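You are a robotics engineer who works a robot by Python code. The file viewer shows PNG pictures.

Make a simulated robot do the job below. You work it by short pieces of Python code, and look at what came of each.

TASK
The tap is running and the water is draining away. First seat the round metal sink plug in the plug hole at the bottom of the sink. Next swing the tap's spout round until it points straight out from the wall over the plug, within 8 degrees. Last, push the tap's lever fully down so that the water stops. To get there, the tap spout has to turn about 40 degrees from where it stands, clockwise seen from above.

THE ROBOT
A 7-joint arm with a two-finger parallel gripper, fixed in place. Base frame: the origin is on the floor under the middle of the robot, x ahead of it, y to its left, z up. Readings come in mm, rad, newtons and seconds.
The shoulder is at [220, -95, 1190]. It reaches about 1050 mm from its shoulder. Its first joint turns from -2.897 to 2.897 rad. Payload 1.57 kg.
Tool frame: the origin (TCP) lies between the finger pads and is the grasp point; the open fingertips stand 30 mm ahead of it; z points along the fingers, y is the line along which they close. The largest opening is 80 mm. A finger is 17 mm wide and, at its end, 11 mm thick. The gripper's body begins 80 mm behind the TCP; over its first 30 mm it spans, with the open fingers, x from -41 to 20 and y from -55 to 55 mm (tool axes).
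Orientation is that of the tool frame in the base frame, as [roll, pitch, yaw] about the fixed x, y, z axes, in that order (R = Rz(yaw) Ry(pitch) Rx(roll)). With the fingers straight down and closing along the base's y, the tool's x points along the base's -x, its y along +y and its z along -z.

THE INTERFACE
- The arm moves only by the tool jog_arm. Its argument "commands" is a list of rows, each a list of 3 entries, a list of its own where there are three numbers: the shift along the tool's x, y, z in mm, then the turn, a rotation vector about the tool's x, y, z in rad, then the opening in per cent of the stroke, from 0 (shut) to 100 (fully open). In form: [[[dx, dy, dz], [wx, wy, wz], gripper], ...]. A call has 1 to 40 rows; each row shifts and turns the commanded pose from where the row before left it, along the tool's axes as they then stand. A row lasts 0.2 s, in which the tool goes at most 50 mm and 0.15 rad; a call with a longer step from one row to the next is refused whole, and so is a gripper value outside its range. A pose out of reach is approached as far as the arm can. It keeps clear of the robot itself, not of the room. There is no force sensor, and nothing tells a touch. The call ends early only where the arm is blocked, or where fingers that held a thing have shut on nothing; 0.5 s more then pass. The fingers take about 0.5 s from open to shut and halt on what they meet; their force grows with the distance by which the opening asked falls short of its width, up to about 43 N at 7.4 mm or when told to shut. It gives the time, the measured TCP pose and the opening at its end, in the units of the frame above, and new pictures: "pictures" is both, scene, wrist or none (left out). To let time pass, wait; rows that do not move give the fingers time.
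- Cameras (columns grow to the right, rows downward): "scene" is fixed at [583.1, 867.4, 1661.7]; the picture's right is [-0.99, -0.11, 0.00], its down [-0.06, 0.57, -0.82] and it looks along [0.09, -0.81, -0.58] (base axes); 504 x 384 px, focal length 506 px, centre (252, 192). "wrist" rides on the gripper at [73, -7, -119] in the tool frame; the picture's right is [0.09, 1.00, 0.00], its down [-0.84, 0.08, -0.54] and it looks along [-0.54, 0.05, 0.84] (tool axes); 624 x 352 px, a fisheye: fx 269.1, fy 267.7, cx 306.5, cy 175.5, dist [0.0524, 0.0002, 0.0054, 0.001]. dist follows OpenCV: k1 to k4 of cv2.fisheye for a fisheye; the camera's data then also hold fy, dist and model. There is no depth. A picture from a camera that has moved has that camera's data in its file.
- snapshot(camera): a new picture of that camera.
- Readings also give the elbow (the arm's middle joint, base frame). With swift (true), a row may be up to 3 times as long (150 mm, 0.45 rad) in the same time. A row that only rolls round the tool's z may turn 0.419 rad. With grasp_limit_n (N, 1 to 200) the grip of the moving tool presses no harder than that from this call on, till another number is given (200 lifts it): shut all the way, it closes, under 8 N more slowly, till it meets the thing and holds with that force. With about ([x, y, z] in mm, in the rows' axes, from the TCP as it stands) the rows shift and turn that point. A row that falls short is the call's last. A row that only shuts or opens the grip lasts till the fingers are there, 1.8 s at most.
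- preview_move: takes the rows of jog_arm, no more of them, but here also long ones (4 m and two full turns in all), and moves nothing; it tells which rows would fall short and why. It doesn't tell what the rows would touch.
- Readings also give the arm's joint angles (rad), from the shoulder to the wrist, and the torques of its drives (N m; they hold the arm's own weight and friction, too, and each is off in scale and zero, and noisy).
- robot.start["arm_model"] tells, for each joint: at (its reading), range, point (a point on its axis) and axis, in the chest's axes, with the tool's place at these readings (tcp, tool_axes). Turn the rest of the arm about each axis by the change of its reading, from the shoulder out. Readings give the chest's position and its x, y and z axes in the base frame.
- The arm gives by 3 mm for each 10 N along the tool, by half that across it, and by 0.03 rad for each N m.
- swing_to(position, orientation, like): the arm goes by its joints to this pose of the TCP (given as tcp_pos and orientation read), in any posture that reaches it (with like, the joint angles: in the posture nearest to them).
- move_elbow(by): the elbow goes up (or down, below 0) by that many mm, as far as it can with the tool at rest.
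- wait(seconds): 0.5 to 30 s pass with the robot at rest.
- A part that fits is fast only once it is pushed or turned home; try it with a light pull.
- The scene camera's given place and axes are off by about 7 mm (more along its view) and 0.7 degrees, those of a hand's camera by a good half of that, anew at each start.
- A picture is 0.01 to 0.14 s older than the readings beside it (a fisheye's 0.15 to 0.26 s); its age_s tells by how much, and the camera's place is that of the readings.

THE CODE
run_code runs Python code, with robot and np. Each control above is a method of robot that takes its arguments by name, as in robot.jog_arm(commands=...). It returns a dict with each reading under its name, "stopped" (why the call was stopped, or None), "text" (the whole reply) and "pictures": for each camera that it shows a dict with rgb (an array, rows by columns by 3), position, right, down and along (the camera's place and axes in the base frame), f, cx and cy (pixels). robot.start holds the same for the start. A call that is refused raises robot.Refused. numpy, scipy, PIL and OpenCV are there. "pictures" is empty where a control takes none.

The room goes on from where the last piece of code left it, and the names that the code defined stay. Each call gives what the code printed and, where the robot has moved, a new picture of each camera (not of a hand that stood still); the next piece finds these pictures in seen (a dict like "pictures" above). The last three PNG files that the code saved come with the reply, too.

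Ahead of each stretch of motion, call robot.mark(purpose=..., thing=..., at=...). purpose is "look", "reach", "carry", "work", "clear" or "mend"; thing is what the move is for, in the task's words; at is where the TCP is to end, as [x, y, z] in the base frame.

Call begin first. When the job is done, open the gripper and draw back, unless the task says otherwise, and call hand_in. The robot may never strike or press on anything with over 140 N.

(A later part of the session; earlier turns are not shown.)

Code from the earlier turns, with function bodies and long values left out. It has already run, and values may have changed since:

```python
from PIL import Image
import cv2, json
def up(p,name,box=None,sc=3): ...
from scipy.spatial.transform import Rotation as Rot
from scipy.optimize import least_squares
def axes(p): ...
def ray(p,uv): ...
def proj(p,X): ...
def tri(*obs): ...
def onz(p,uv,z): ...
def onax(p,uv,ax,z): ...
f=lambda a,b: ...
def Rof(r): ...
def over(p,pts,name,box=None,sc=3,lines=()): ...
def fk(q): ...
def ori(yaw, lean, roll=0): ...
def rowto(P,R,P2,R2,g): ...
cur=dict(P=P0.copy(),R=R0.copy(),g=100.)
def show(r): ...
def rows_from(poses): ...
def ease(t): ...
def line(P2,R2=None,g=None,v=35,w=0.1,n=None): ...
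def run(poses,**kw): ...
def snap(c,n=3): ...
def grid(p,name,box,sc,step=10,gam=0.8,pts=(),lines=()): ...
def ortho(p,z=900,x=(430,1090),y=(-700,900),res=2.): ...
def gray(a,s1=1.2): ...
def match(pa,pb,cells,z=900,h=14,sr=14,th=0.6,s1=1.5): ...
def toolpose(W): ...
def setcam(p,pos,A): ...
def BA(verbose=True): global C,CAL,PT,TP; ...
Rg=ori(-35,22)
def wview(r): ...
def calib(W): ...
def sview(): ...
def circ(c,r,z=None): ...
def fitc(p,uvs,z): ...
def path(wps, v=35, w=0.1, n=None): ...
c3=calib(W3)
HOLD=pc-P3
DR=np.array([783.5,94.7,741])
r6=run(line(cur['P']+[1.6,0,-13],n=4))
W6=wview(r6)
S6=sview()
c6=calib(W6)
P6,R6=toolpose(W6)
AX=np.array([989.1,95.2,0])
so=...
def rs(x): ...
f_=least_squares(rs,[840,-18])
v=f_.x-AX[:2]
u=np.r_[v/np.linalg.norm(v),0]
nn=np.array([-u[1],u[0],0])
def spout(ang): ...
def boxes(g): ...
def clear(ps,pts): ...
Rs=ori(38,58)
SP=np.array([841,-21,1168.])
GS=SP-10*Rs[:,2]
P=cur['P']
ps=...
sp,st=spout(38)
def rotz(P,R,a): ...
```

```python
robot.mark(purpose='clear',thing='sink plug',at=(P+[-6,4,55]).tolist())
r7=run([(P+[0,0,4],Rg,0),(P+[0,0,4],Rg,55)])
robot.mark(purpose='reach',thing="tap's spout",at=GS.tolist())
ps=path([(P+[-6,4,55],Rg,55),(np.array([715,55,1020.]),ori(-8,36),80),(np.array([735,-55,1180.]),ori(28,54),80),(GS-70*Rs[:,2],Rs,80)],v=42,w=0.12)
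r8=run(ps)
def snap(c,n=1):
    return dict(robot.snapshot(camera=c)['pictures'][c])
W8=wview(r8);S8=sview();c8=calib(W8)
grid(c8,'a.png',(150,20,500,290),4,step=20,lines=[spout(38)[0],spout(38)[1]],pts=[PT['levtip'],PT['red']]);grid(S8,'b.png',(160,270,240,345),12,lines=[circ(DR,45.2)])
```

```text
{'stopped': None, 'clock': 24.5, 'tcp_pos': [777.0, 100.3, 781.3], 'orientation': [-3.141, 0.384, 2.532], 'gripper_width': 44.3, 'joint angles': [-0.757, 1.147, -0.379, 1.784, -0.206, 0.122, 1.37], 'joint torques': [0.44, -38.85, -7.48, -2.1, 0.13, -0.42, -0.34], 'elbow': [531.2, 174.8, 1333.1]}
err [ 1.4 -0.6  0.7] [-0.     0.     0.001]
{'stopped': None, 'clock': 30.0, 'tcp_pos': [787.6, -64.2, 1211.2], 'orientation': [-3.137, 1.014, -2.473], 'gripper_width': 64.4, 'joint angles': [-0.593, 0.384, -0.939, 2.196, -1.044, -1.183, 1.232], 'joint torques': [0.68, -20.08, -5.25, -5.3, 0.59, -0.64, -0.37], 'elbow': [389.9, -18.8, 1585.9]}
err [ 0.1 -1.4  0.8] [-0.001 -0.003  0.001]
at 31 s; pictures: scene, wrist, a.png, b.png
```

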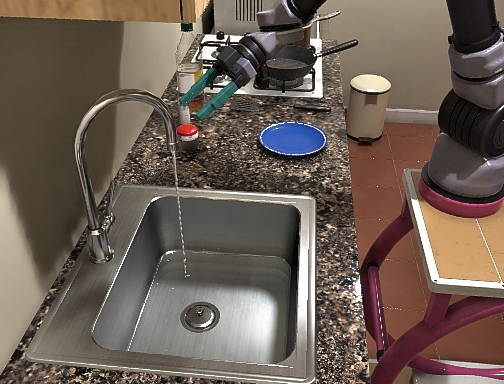

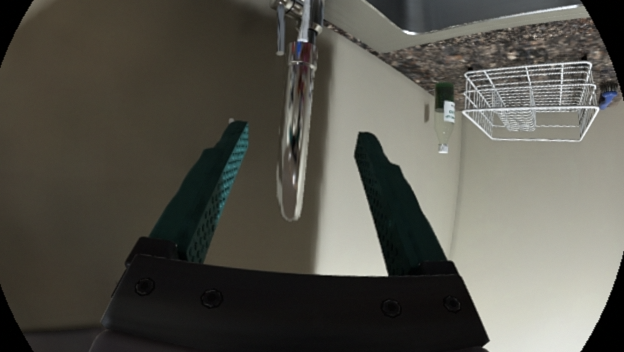

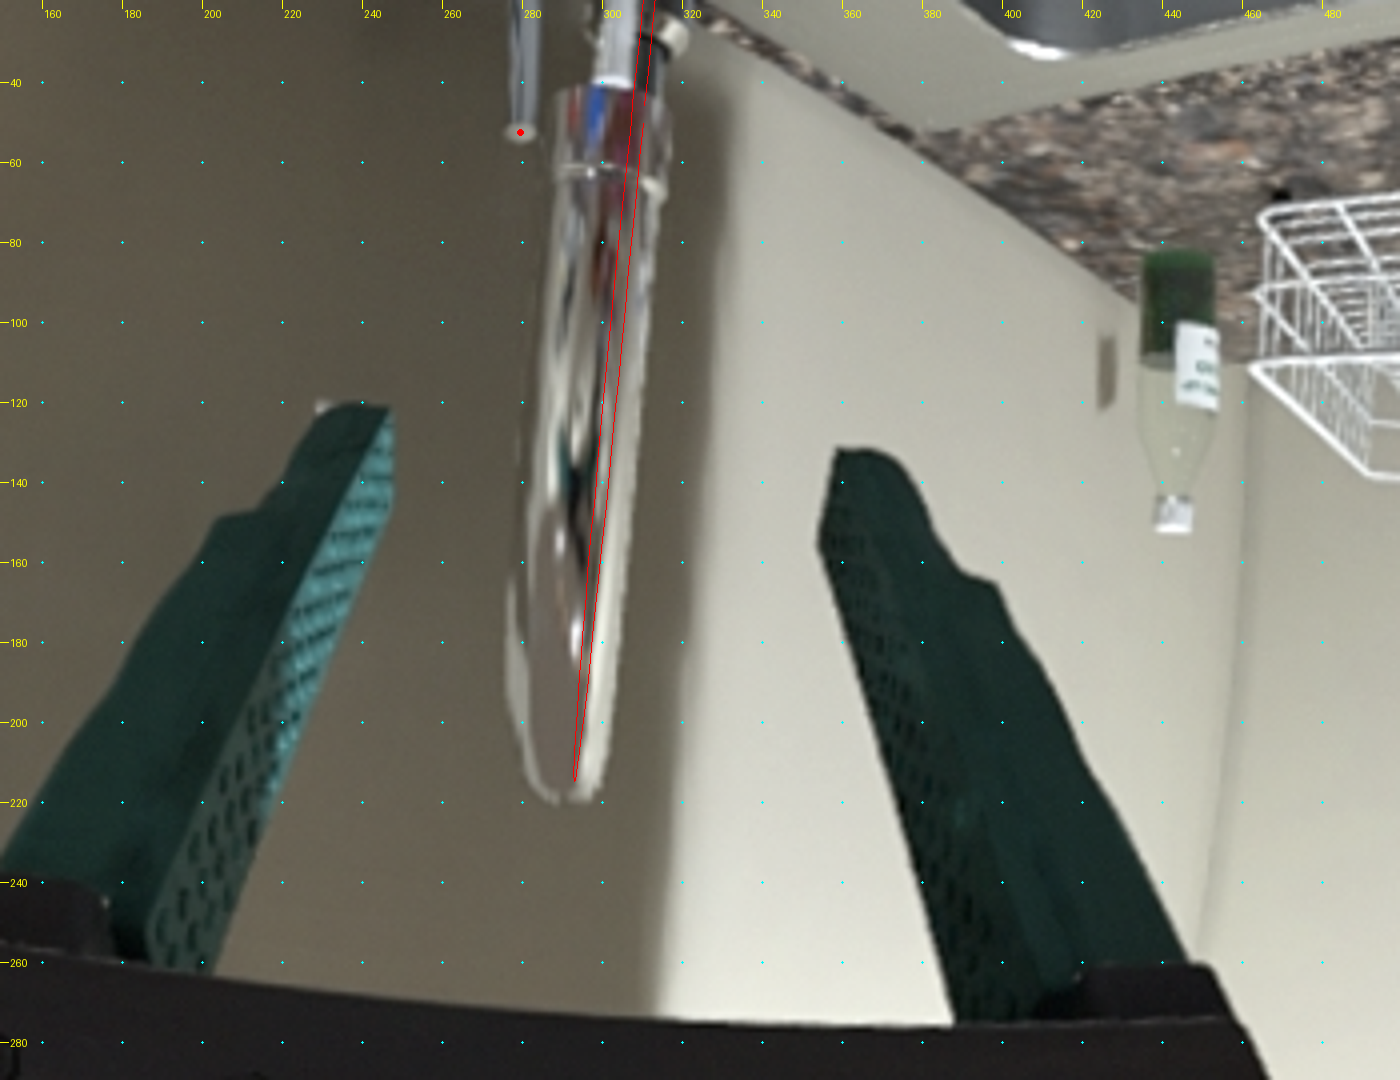

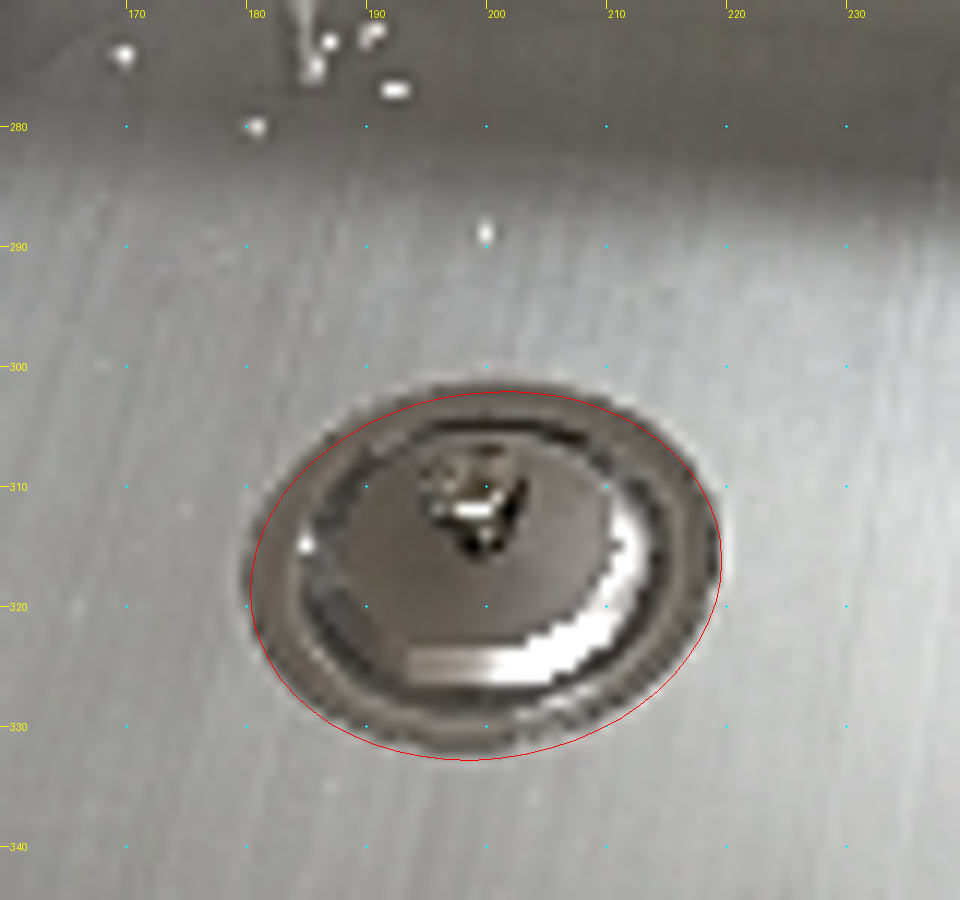

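```python
X,e=tri((c8,(301.5,64)),(C['S'],(171.5,141)));v=X[:2]-AX[:2];ang=np.degrees(np.arctan2(-v[1],-v[0]));print(X,e,np.linalg.norm(v),ang)
assert abs(ang-39.3)<2 and abs(np.linalg.norm(v)-188)<6
Rs=ori(ang,58);GS=np.r_[X[:2],1168]-10*Rs[:,2]+[0,1,-1]
robot.mark(purpose='reach',thing="tap's spout",at=GS.tolist())
r9=run(line(GS,Rs,80,n=5)+[(GS,Rs,0)],grasp_limit_n=18,pictures='both')
grid(c8,'a.png',(250,0,340,70),12)
```

```text
[ 843.1  -27.8 1132.9] [2.0, 2.0] 190.90573590125572 40.112990165078486
{'stopped': None, 'clock': 35.5, 'tcp_pos': [836.9, -32.6, 1172.6], 'orientation': [3.141, 1.011, -2.438], 'gripper_width': 23.0, 'joint angles': [-0.541, 0.541, -0.836, 2.084, -0.932, -1.225, 1.237], 'joint torques': [1.24, -25.56, -6.29, -5.11, 0.47, -0.79, -0.17], 'elbow': [445.3, 5.8, 1549.7]}
err [ 0.3 -0.3  0.3] [-0.001  0.001  0.004]
at 36 s; pictures: scene, wrist, a.png
```

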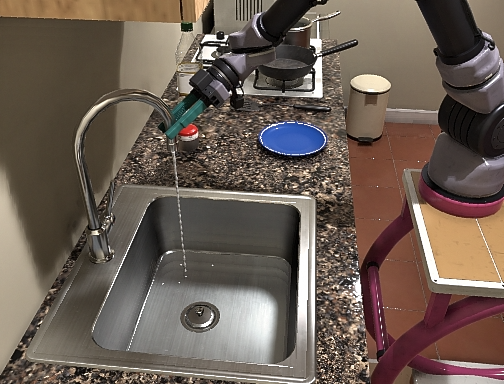

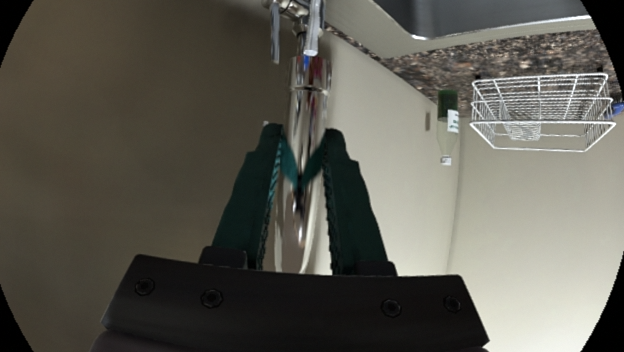

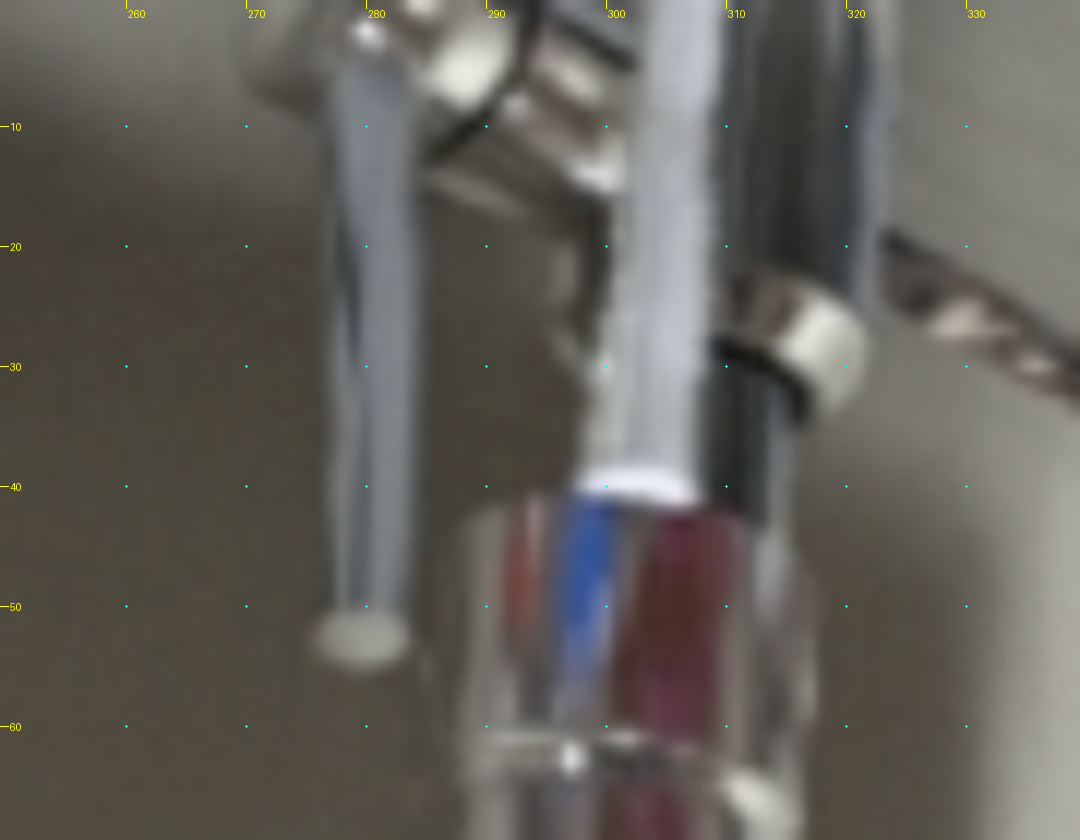

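```python
ps=[(*rotz(GS,Rs,-40.2*e),0) for e in ease(np.arange(1,13)/12)]
robot.mark(purpose='work',thing="tap's spout",at=ps[-1][0].tolist())
r10=run(ps,pictures='both')
def wv(r):
    W=dict(r['pictures']['wrist']);W['P']=np.array(r['tcp_pos']);W['R']=Rof(r);return calib(W)
def sv(r):
    q=dict(C['S']);q['rgb']=r['pictures']['scene']['rgb'];return q
c9=wv(r9);c10=wv(r10);S10=sv(r10)
grid(c10,'a.png',(220,0,360,110),9,lines=[*spout(0)],pts=[PT['levtip'],PT['red']]);grid(S10,'b.png',(50,60,290,340),5,step=20,lines=[*spout(0)])
grid(c9,'c.png',(240,0,340,80),12)
```

```text
{'stopped': None, 'clock': 39.9, 'tcp_pos': [790.0, 96.6, 1173.4], 'orientation': [3.138, 1.011, 3.138], 'gripper_width': 23.0, 'joint angles': [-1.393, 0.611, -1.155, 2.227, -0.094, -0.351, 0.89], 'joint torques': [1.75, -23.8, -12.03, -6.14, 0.46, -1.82, -0.35], 'elbow': [303.3, 155.7, 1537.7]}
err [-0.4  0.3  1.1] [0.002 0.001 0.001]
at 40 s; pictures: scene, wrist, a.png, b.png, c.png
```

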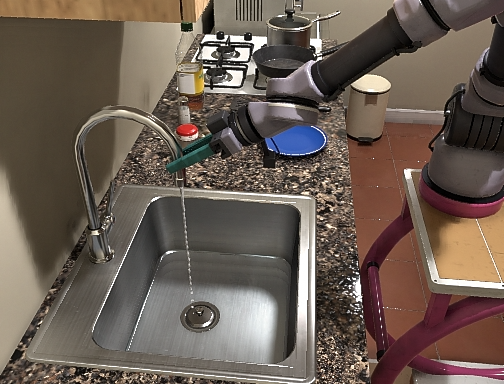

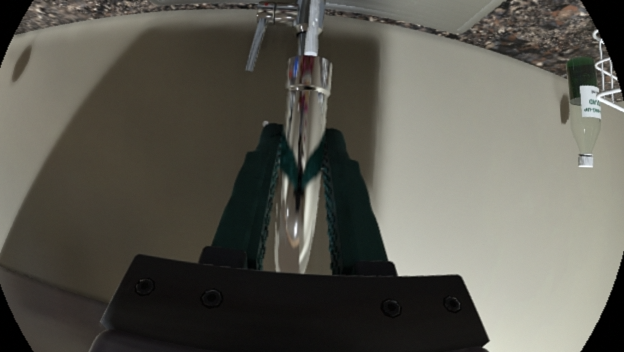

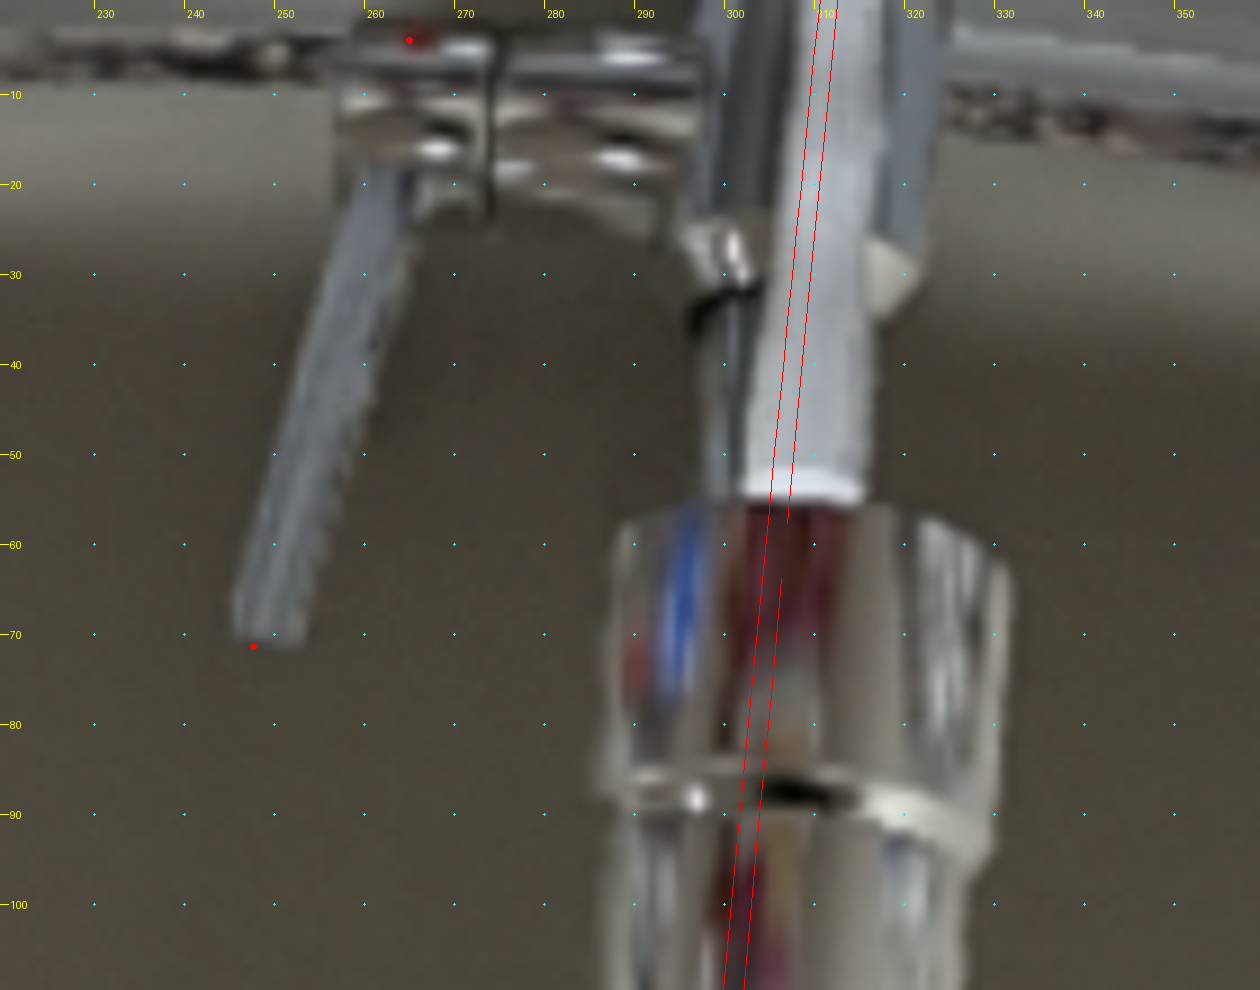

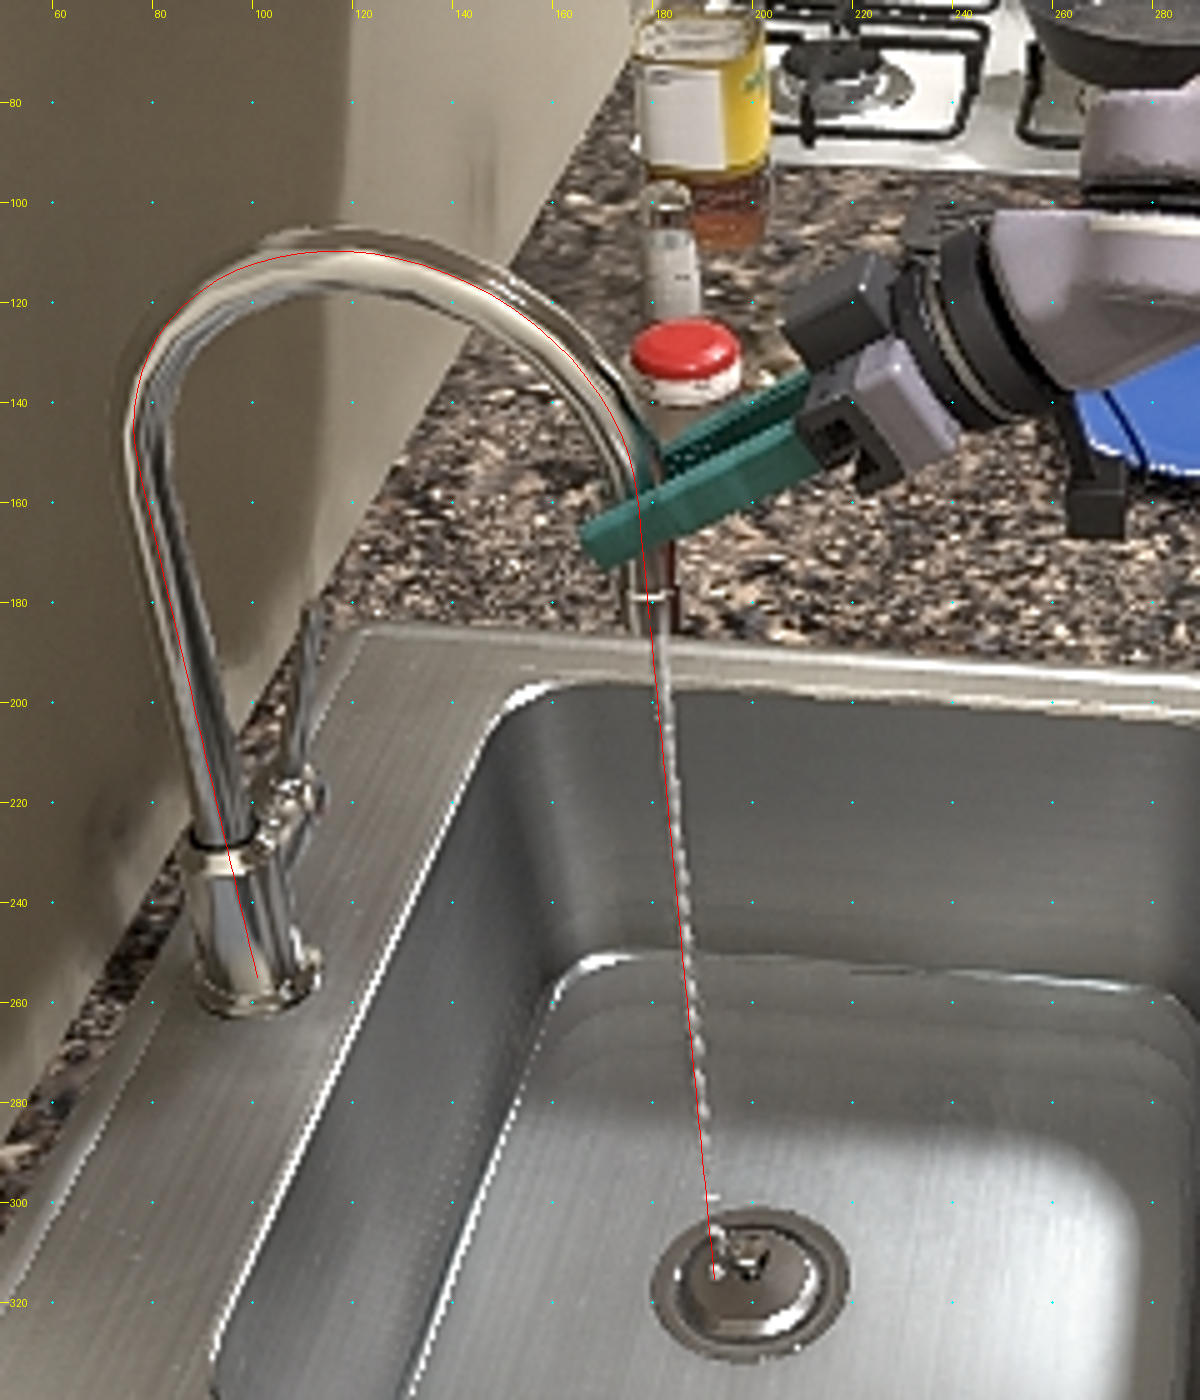

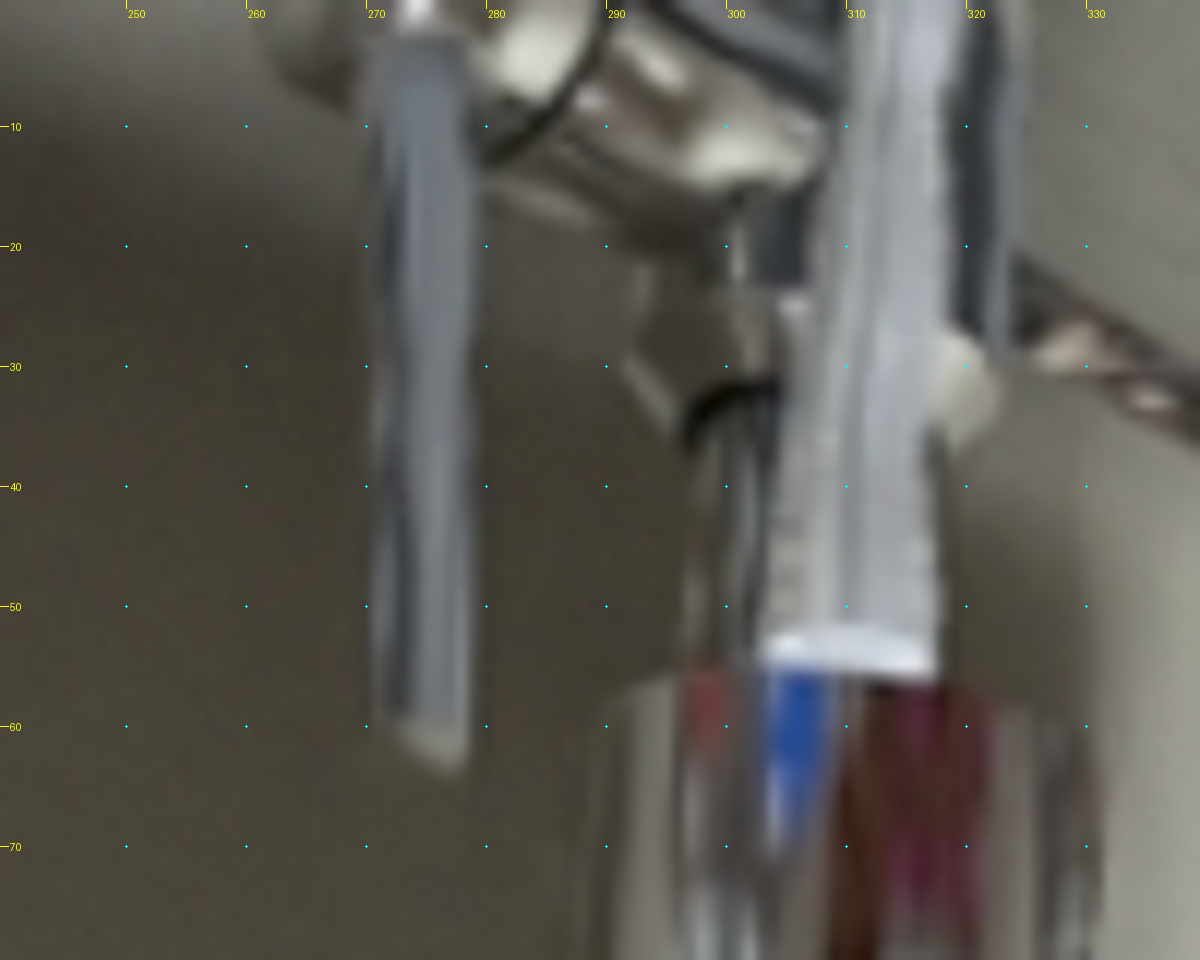

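```python
LB,e=tri((C['W1'],(242.5,210)),(C['W2'],(163,189)),(c8,(280.5,6)),(c9,(274.5,5)),(c10,(262,20)),(C['S'],(108.3,215)));print(LB,e)
LT,e=tri((C['W1'],(225,252.5)),(C['W2'],(104.5,276.5)),(c8,(279.6,52.6)),(c9,(274.6,61.5)),(c10,(249,71)),(C['S'],(112.4,180.3)));print(LT,e)
HB,e=tri((C['W1'],(243,204)),(c10,(265.5,12)),(C['S'],(108.5,219.5)));print(HB,e)
d=LT-LB;print(np.degrees(np.arctan2(-d[0],d[2])))
H=np.array([989,35.5,965.]);th0=np.degrees(np.arctan2(H[0]-LT[0],LT[2]-H[2]));print(th0)
def lever(th):
    Q=Rot.from_euler('y',-(th-th0),degrees=True).as_matrix();return H+(np.linspace(LB,LT,90)-H)@Q.T
from scipy.optimize import brentq
Rl=ori(62,62)
def fdist(P,R,pts):
    q=(pts-P)@R;d=np.linalg.norm(np.maximum(0,np.maximum(np.array([-8.5,-11.5,-80])-q,q-np.array([8.5,11.5,30]))),axis=1);i=d.argmin();return d[i]-5,i,q[i]
def push(th,gap=0,rho=86,zt=12):
    a=np.radians(th);u=np.array([-np.sin(a),0,np.cos(a)]);n=np.array([np.cos(a),0,np.sin(a)]);L=lever(th)
    f=lambda o:np.array([H[0],30,H[2]])+rho*u+o*n-zt*Rl[:,2]
    o=brentq(lambda o:fdist(f(o),Rl,L)[0]-gap,3,80);return f(o)
for th in (15,30,45,60,75,90):
    Pp=push(th);print(th,Pp.round(1),fdist(Pp,Rl,lever(th))[1:],clear([(Pp,Rl,0)],np.vstack(spout(0))))
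P=cur['P'];R=cur['R'];PRE=push(th0,gap=8)
ps=path([(P-55*R[:,2],R,65),(np.array([755,15,1180.]),ori(16,59),65),(np.array([850,-35,1125.]),ori(45,61),0),(PRE-55*Rl[:,2],Rl,0),(PRE,Rl,0)],v=40,w=0.12)
print(np.array([p[0] for p in ps]).round(0));print(clear(ps,spout(0)[0]),clear(ps,spout(0)[1]),clear(ps,lever(th0)))
```

```text
[984.4  33.4 977.6] [1.4, 0.6, 0.2, 0.7, 1.4, 1.4]
[ 962.3   29.  1064.1] [0.8, 0.4, 0.6, 0.7, 1.1, 1.6]
[983.9  34.9 965.1] [2.1, 1.3, 1.0]
14.33198107809734
15.078854683626112
15 [ 980.5   20.6 1058.7] (71, array([ 9.81950788, 16.32274807,  7.25035304])) {'f+': 41, 'f-': 48, 'body': 119, 'cam': 170, 'wrist': 159}
30 [ 957.8   20.6 1054.8] (74, array([11.44186812, 15.54294595,  8.39232734])) {'f+': 50, 'f-': 50, 'body': 125, 'cam': 181, 'wrist': 149}
45 [ 936.3   20.6 1044.6] (77, array([12.60485276, 14.35485268,  9.53591949])) {'f+': 61, 'f-': 60, 'body': 112, 'cam': 171, 'wrist': 141}
60 [ 918.    20.6 1028.3] (80, array([13.24247527, 13.08395969, 10.45003347])) {'f+': 74, 'f-': 70, 'body': 102, 'cam': 164, 'wrist': 137}
75 [ 904.7   20.6 1007. ] (82, array([13.5       , 11.25132444, 11.56374117])) {'f+': 85, 'f-': 79, 'body': 97, 'cam': 160, 'wrist': 135}
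90 [898.   20.6 989.3] (58, array([ 13.39529373, -12.51788961,  27.34380812])) {'f+': 90, 'f-': 84, 'body': 95, 'cam': 158, 'wrist': 135}
[[ 787.   96. 1175.]
 [ 776.   96. 1182.]
 [ 759.   96. 1192.]
 [ 745.   96. 1201.]
 [ 744.   90. 1200.]
 [ 747.   61. 1194.]
 [ 753.   24. 1184.]
 [ 761.    5. 1174.]
 [ 777.  -11. 1162.]
 [ 801.  -24. 1149.]
 [ 827.  -33. 1135.]
 [ 855.  -35. 1123.]
 [ 890.  -33. 1112.]
 [ 926.  -30. 1103.]
 [ 954.  -26. 1093.]
 [ 970.  -20. 1084.]
 [ 979.   -6. 1075.]
 [ 985.    8. 1067.]
 [ 988.   18. 1063.]
 [ 989.   21. 1061.]]
{'f+': 27, 'f-': 25, 'body': 79, 'cam': 116, 'wrist': 140} {'f+': 47, 'f-': 46, 'body': 125, 'cam': 145, 'wrist': 174} {'f+': 9, 'f-': 24, 'body': 72, 'cam': 98, 'wrist': 134}
at 40 s; pictures: none, as the robot has not moved
```

```python
robot.mark(purpose='clear',thing="tap's spout",at=(P-55*R[:,2]).tolist())
r11=run([(P,R,65)])
robot.mark(purpose='reach',thing="tap's lever",at=PRE.tolist())
r12=run(ps,pictures='both')
c12=wv(r12);S12=sv(r12)
grid(c12,'a.png',(180,0,420,200),6,step=20,lines=[lever(th0)],pts=[H,PT['red']]);grid(S12,'b.png',(50,60,290,340),5,step=20,lines=[*spout(0)])
```

```text
{'stopped': None, 'clock': 41.9, 'tcp_pos': [790.5, 96.6, 1173.8], 'orientation': [3.138, 1.011, 3.14], 'gripper_width': 51.8, 'joint angles': [-1.393, 0.609, -1.155, 2.225, -0.096, -0.351, 0.888], 'joint torques': [1.18, -21.43, -9.37, -3.93, 0.34, -1.16, -0.16], 'elbow': [299.2, 155.5, 1533.9]}
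err [0.1 0.3 1.5] [0.002 0.001 0.003]
{'stopped': None, 'clock': 47.2, 'tcp_pos': [991.9, 18.9, 1062.2], 'orientation': [3.138, 1.082, -2.061], 'gripper_width': 0.0, 'joint angles': [-0.262, 1.038, -0.6, 1.403, -0.864, -1.555, 1.414], 'joint torques': [0.76, -42.36, -8.59, -5.45, 0.65, -0.42, -0.28], 'elbow': [603.6, -17.6, 1382.7]}
err [ 3.3 -1.7  1.3] [0.001 0.002 0.002]
at 48 s; pictures: scene, wrist, a.png, b.png
```

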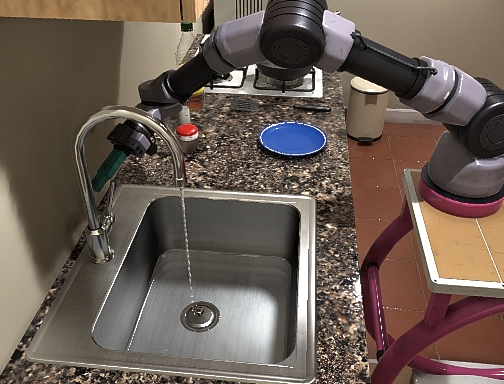

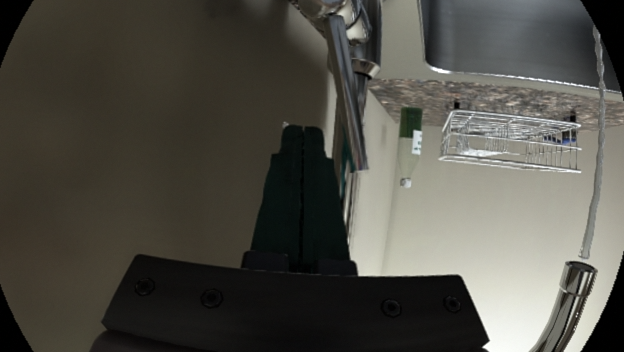

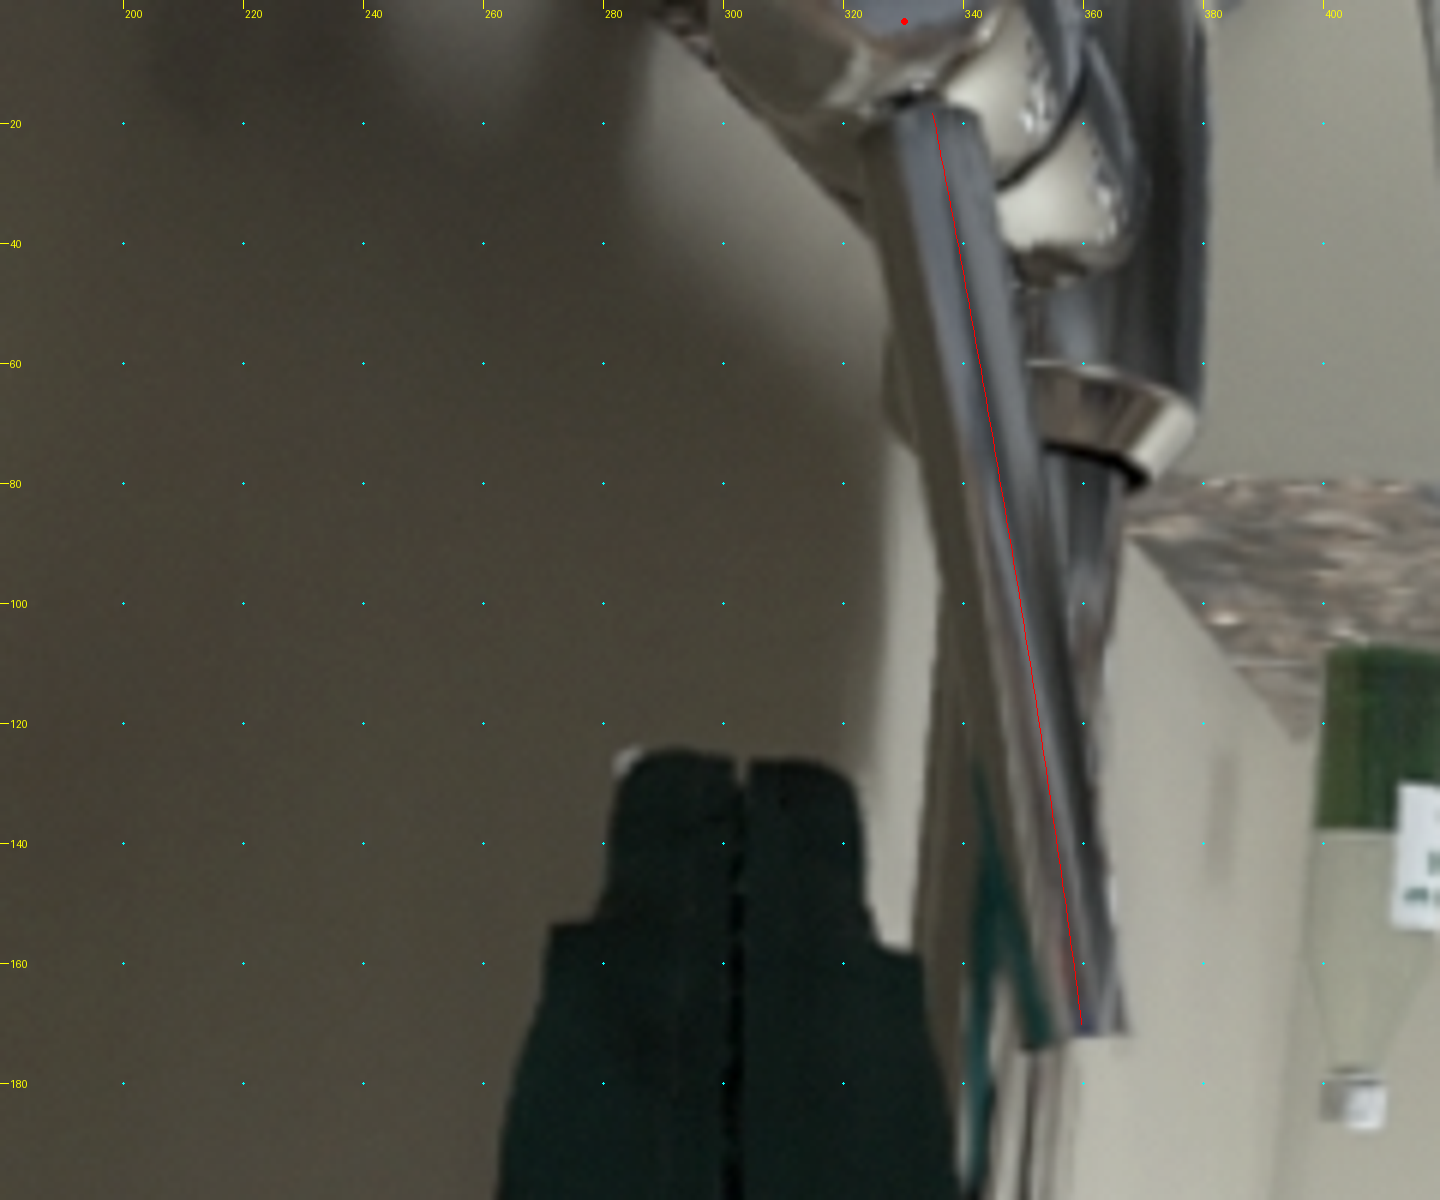

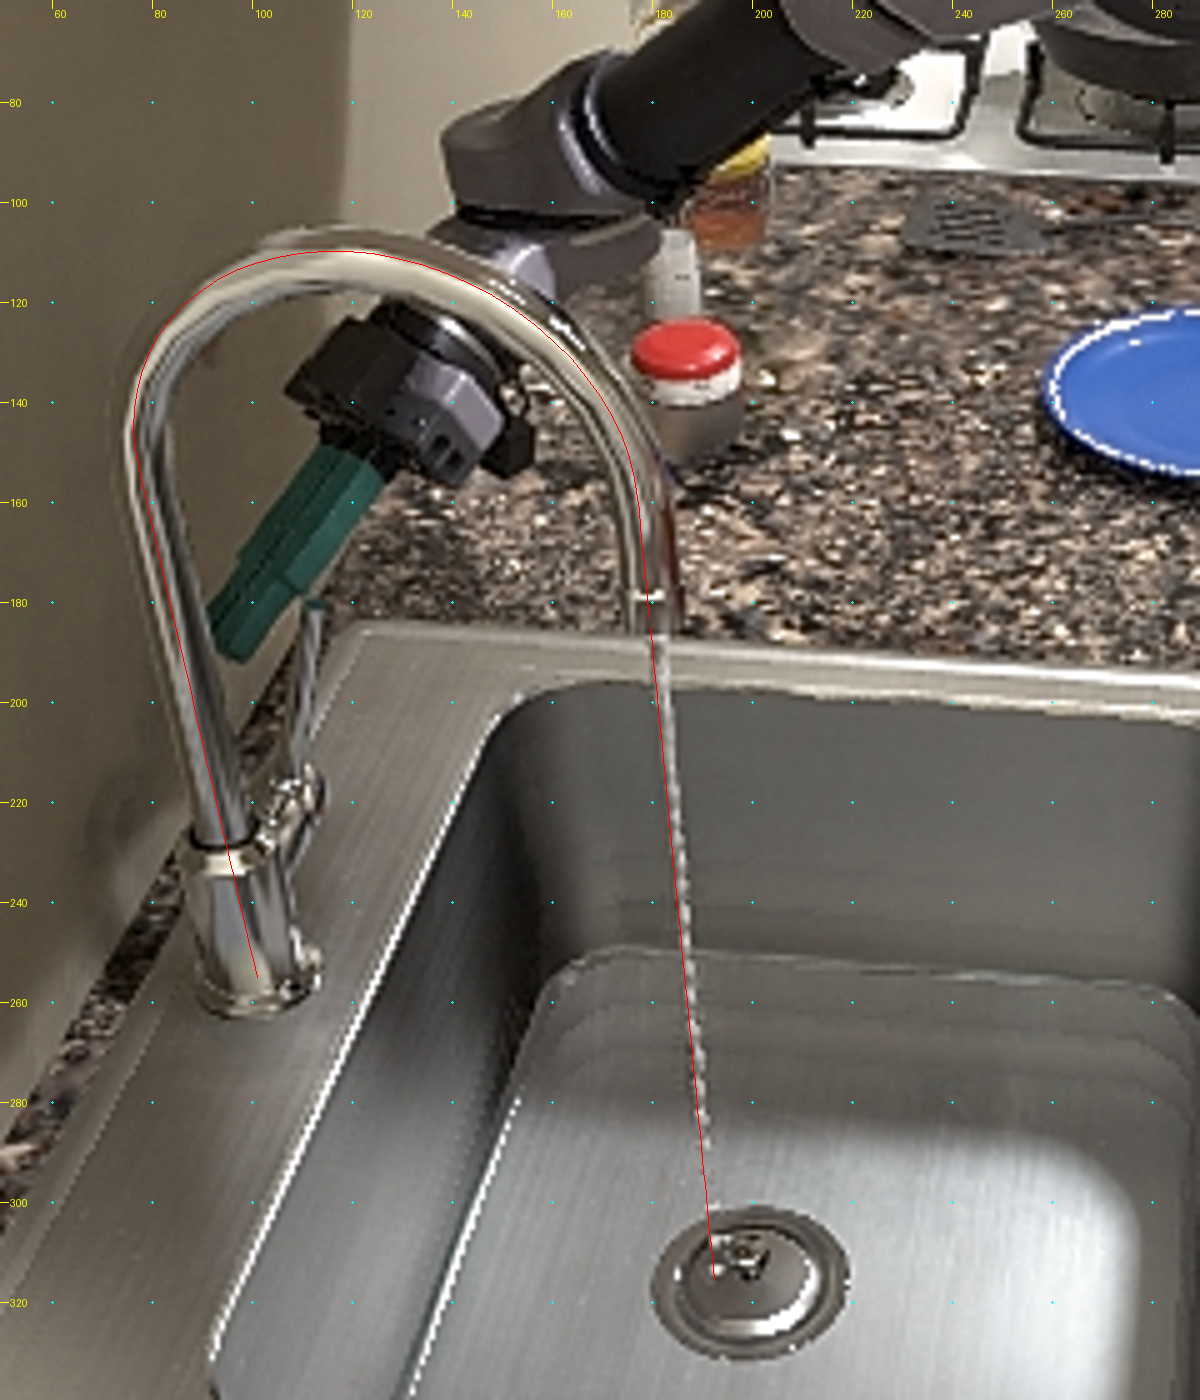

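```python
W12=dict(r12['pictures']['wrist']);W12['P']=np.array(r12['tcp_pos']);W12['R']=Rof(r12)
cur['P']=toolpose(W12)[0];print(cur['P'])
pu=lambda th,gap=0:push(th,gap,rho=82,zt=15)
robot.mark(purpose='work',thing="tap's lever",at=pu(45).tolist())
r13=run(path([(pu(th0,1),Rl,0),(pu(22),Rl,0)],n=5),pictures='both')
def levpic(r,th):
    c=wv(r);S=sv(r)
    grid(c,'a.png',(260,0,620,300),4,step=20,lines=[lever(th)]);grid(S,'b.png',(70,150,230,340),6,step=20,lines=[lever(th)])
levpic(r13,22);grid(c12,'c.png',(260,0,620,300),4,step=20)
```

```text
[ 990.49976473   18.81400279 1062.95376922]
{'stopped': None, 'clock': 49.4, 'tcp_pos': [970.1, 18.4, 1055.0], 'orientation': [-3.138, 1.084, -2.058], 'gripper_width': 0.0, 'joint angles': [-0.286, 1.019, -0.616, 1.491, -0.829, -1.571, 1.356], 'joint torques': [-0.66, -42.79, -7.24, -4.72, 0.36, -1.82, -0.23], 'elbow': [596.0, -9.6, 1386.9]}
err [ 0.1  0.1 -0.3] [ 0.001 -0.002 -0.002]
at 50 s; pictures: scene, wrist, a.png, b.png, c.png
```

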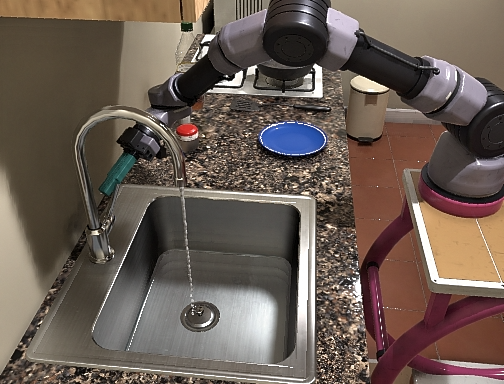

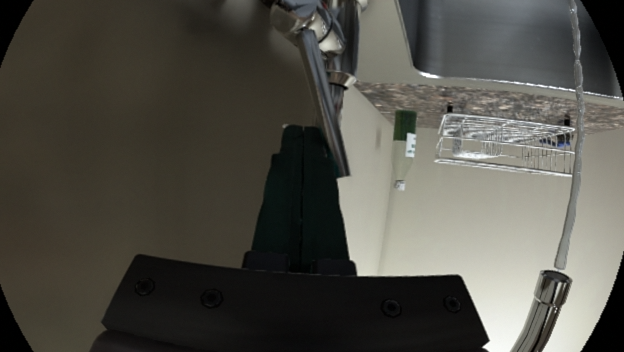

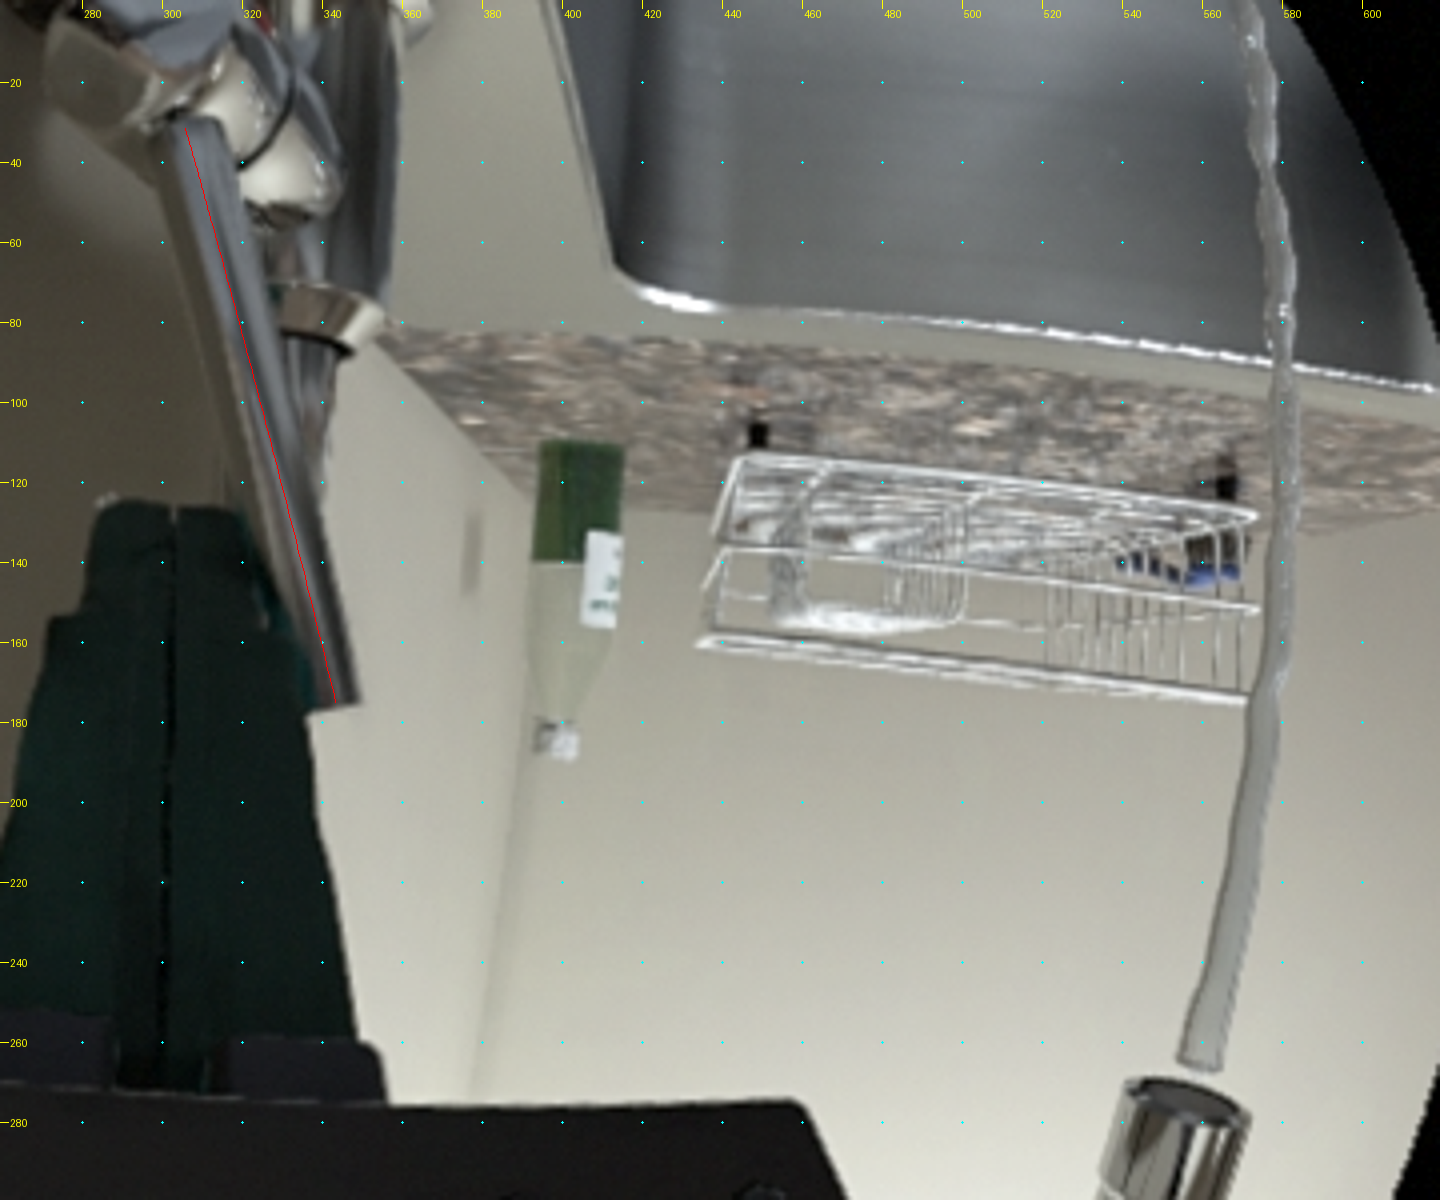

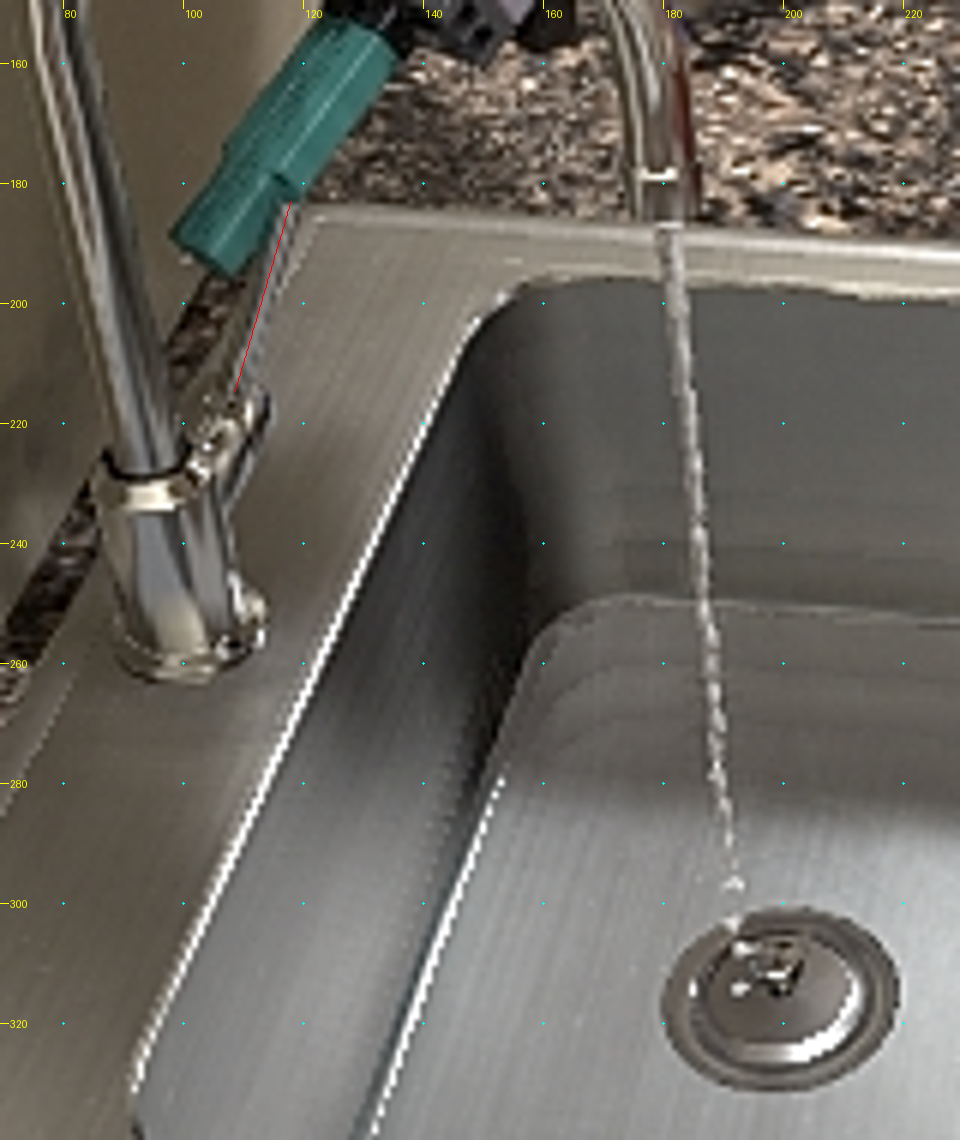

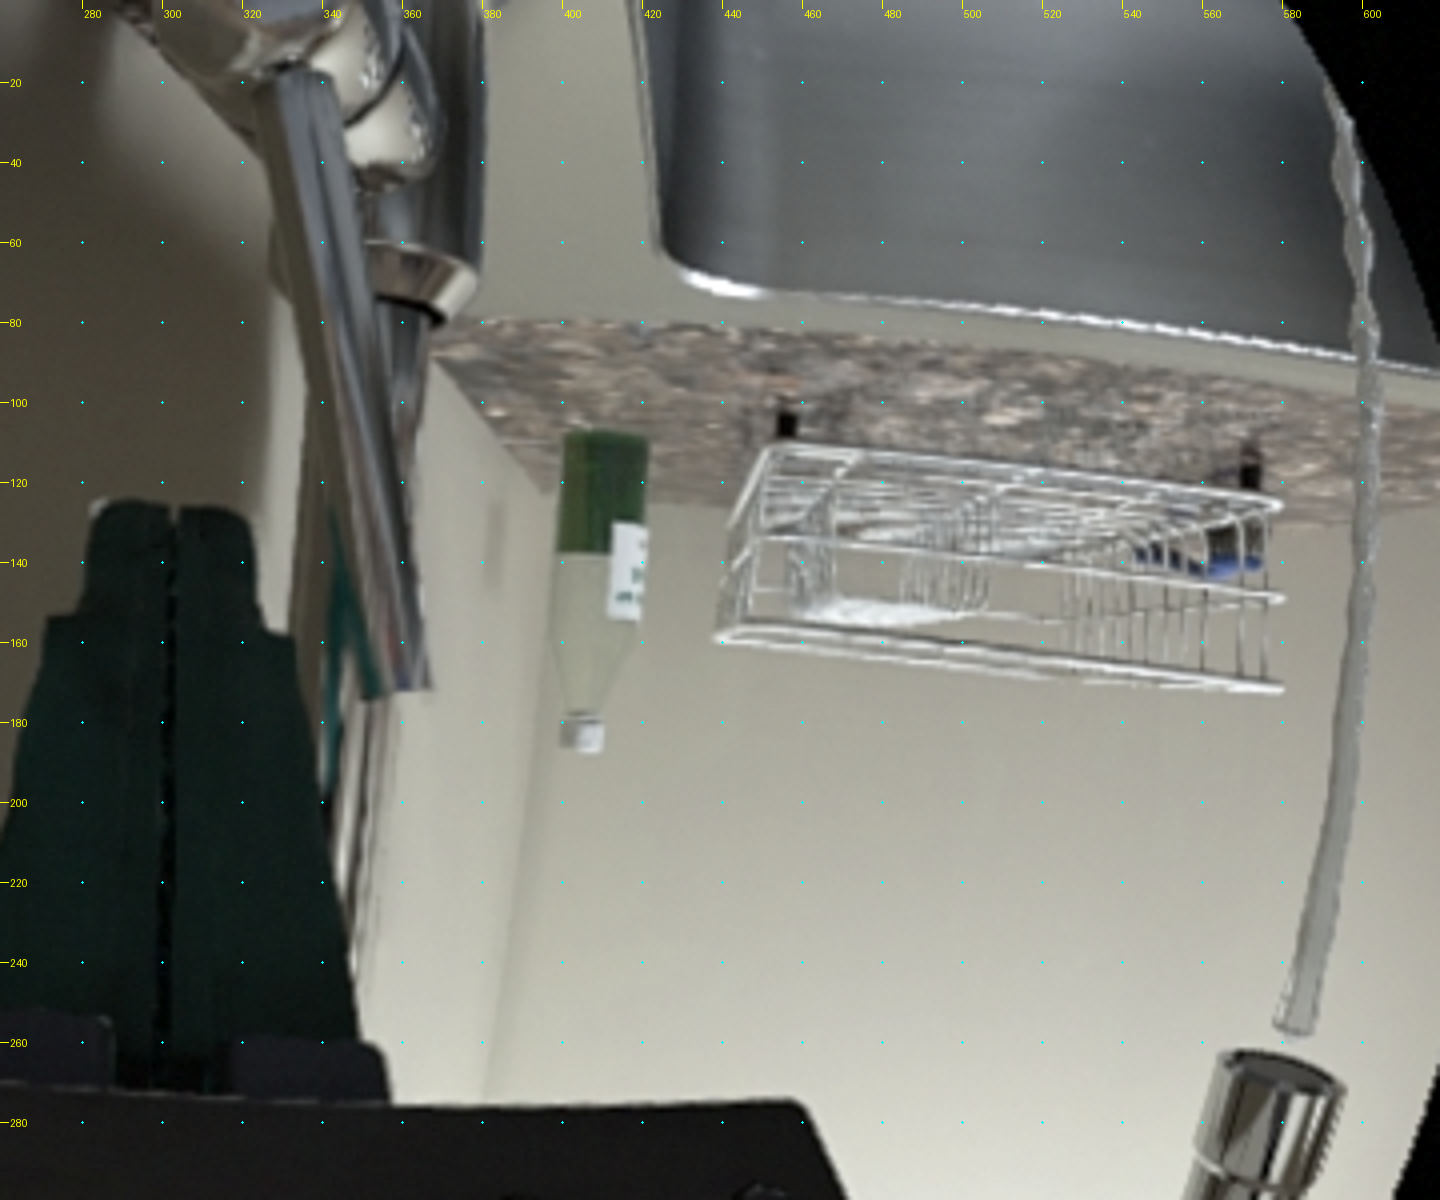

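```python
c13=wv(r13);S13=sv(r13)
def strip(p,z0=1135,z1=1020,hw=22,res=.125):
    c=np.array([798.5,96.5]);d=c-p['position'][:2];n=np.array([-d[1],d[0]])/np.linalg.norm(d)
    Z,U=np.meshgrid(np.arange(z0,z1,-res),np.arange(-hw,hw,res),indexing='ij')
    uv=proj(p,np.c_[c[0]+U.ravel()*n[0],c[1]+U.ravel()*n[1],Z.ravel()]).astype(np.float32)
    return cv2.remap(p['rgb'],uv[:,0].reshape(Z.shape),uv[:,1].reshape(Z.shape),cv2.INTER_CUBIC)
cs=dict(c13);cs['rgb']=seen['wrist']['rgb'];Ss=dict(S13);Ss['rgb']=seen['scene']['rgb']
Image.fromarray(np.hstack([strip(p) for p in(c12,c13,cs)])).save('a.png')
Image.fromarray(np.hstack([strip(p,1135,760,25,.3) for p in(S10,S12,S13,Ss)])).save('b.png')
```

```text
at 50 s; pictures: a.png, b.png
```

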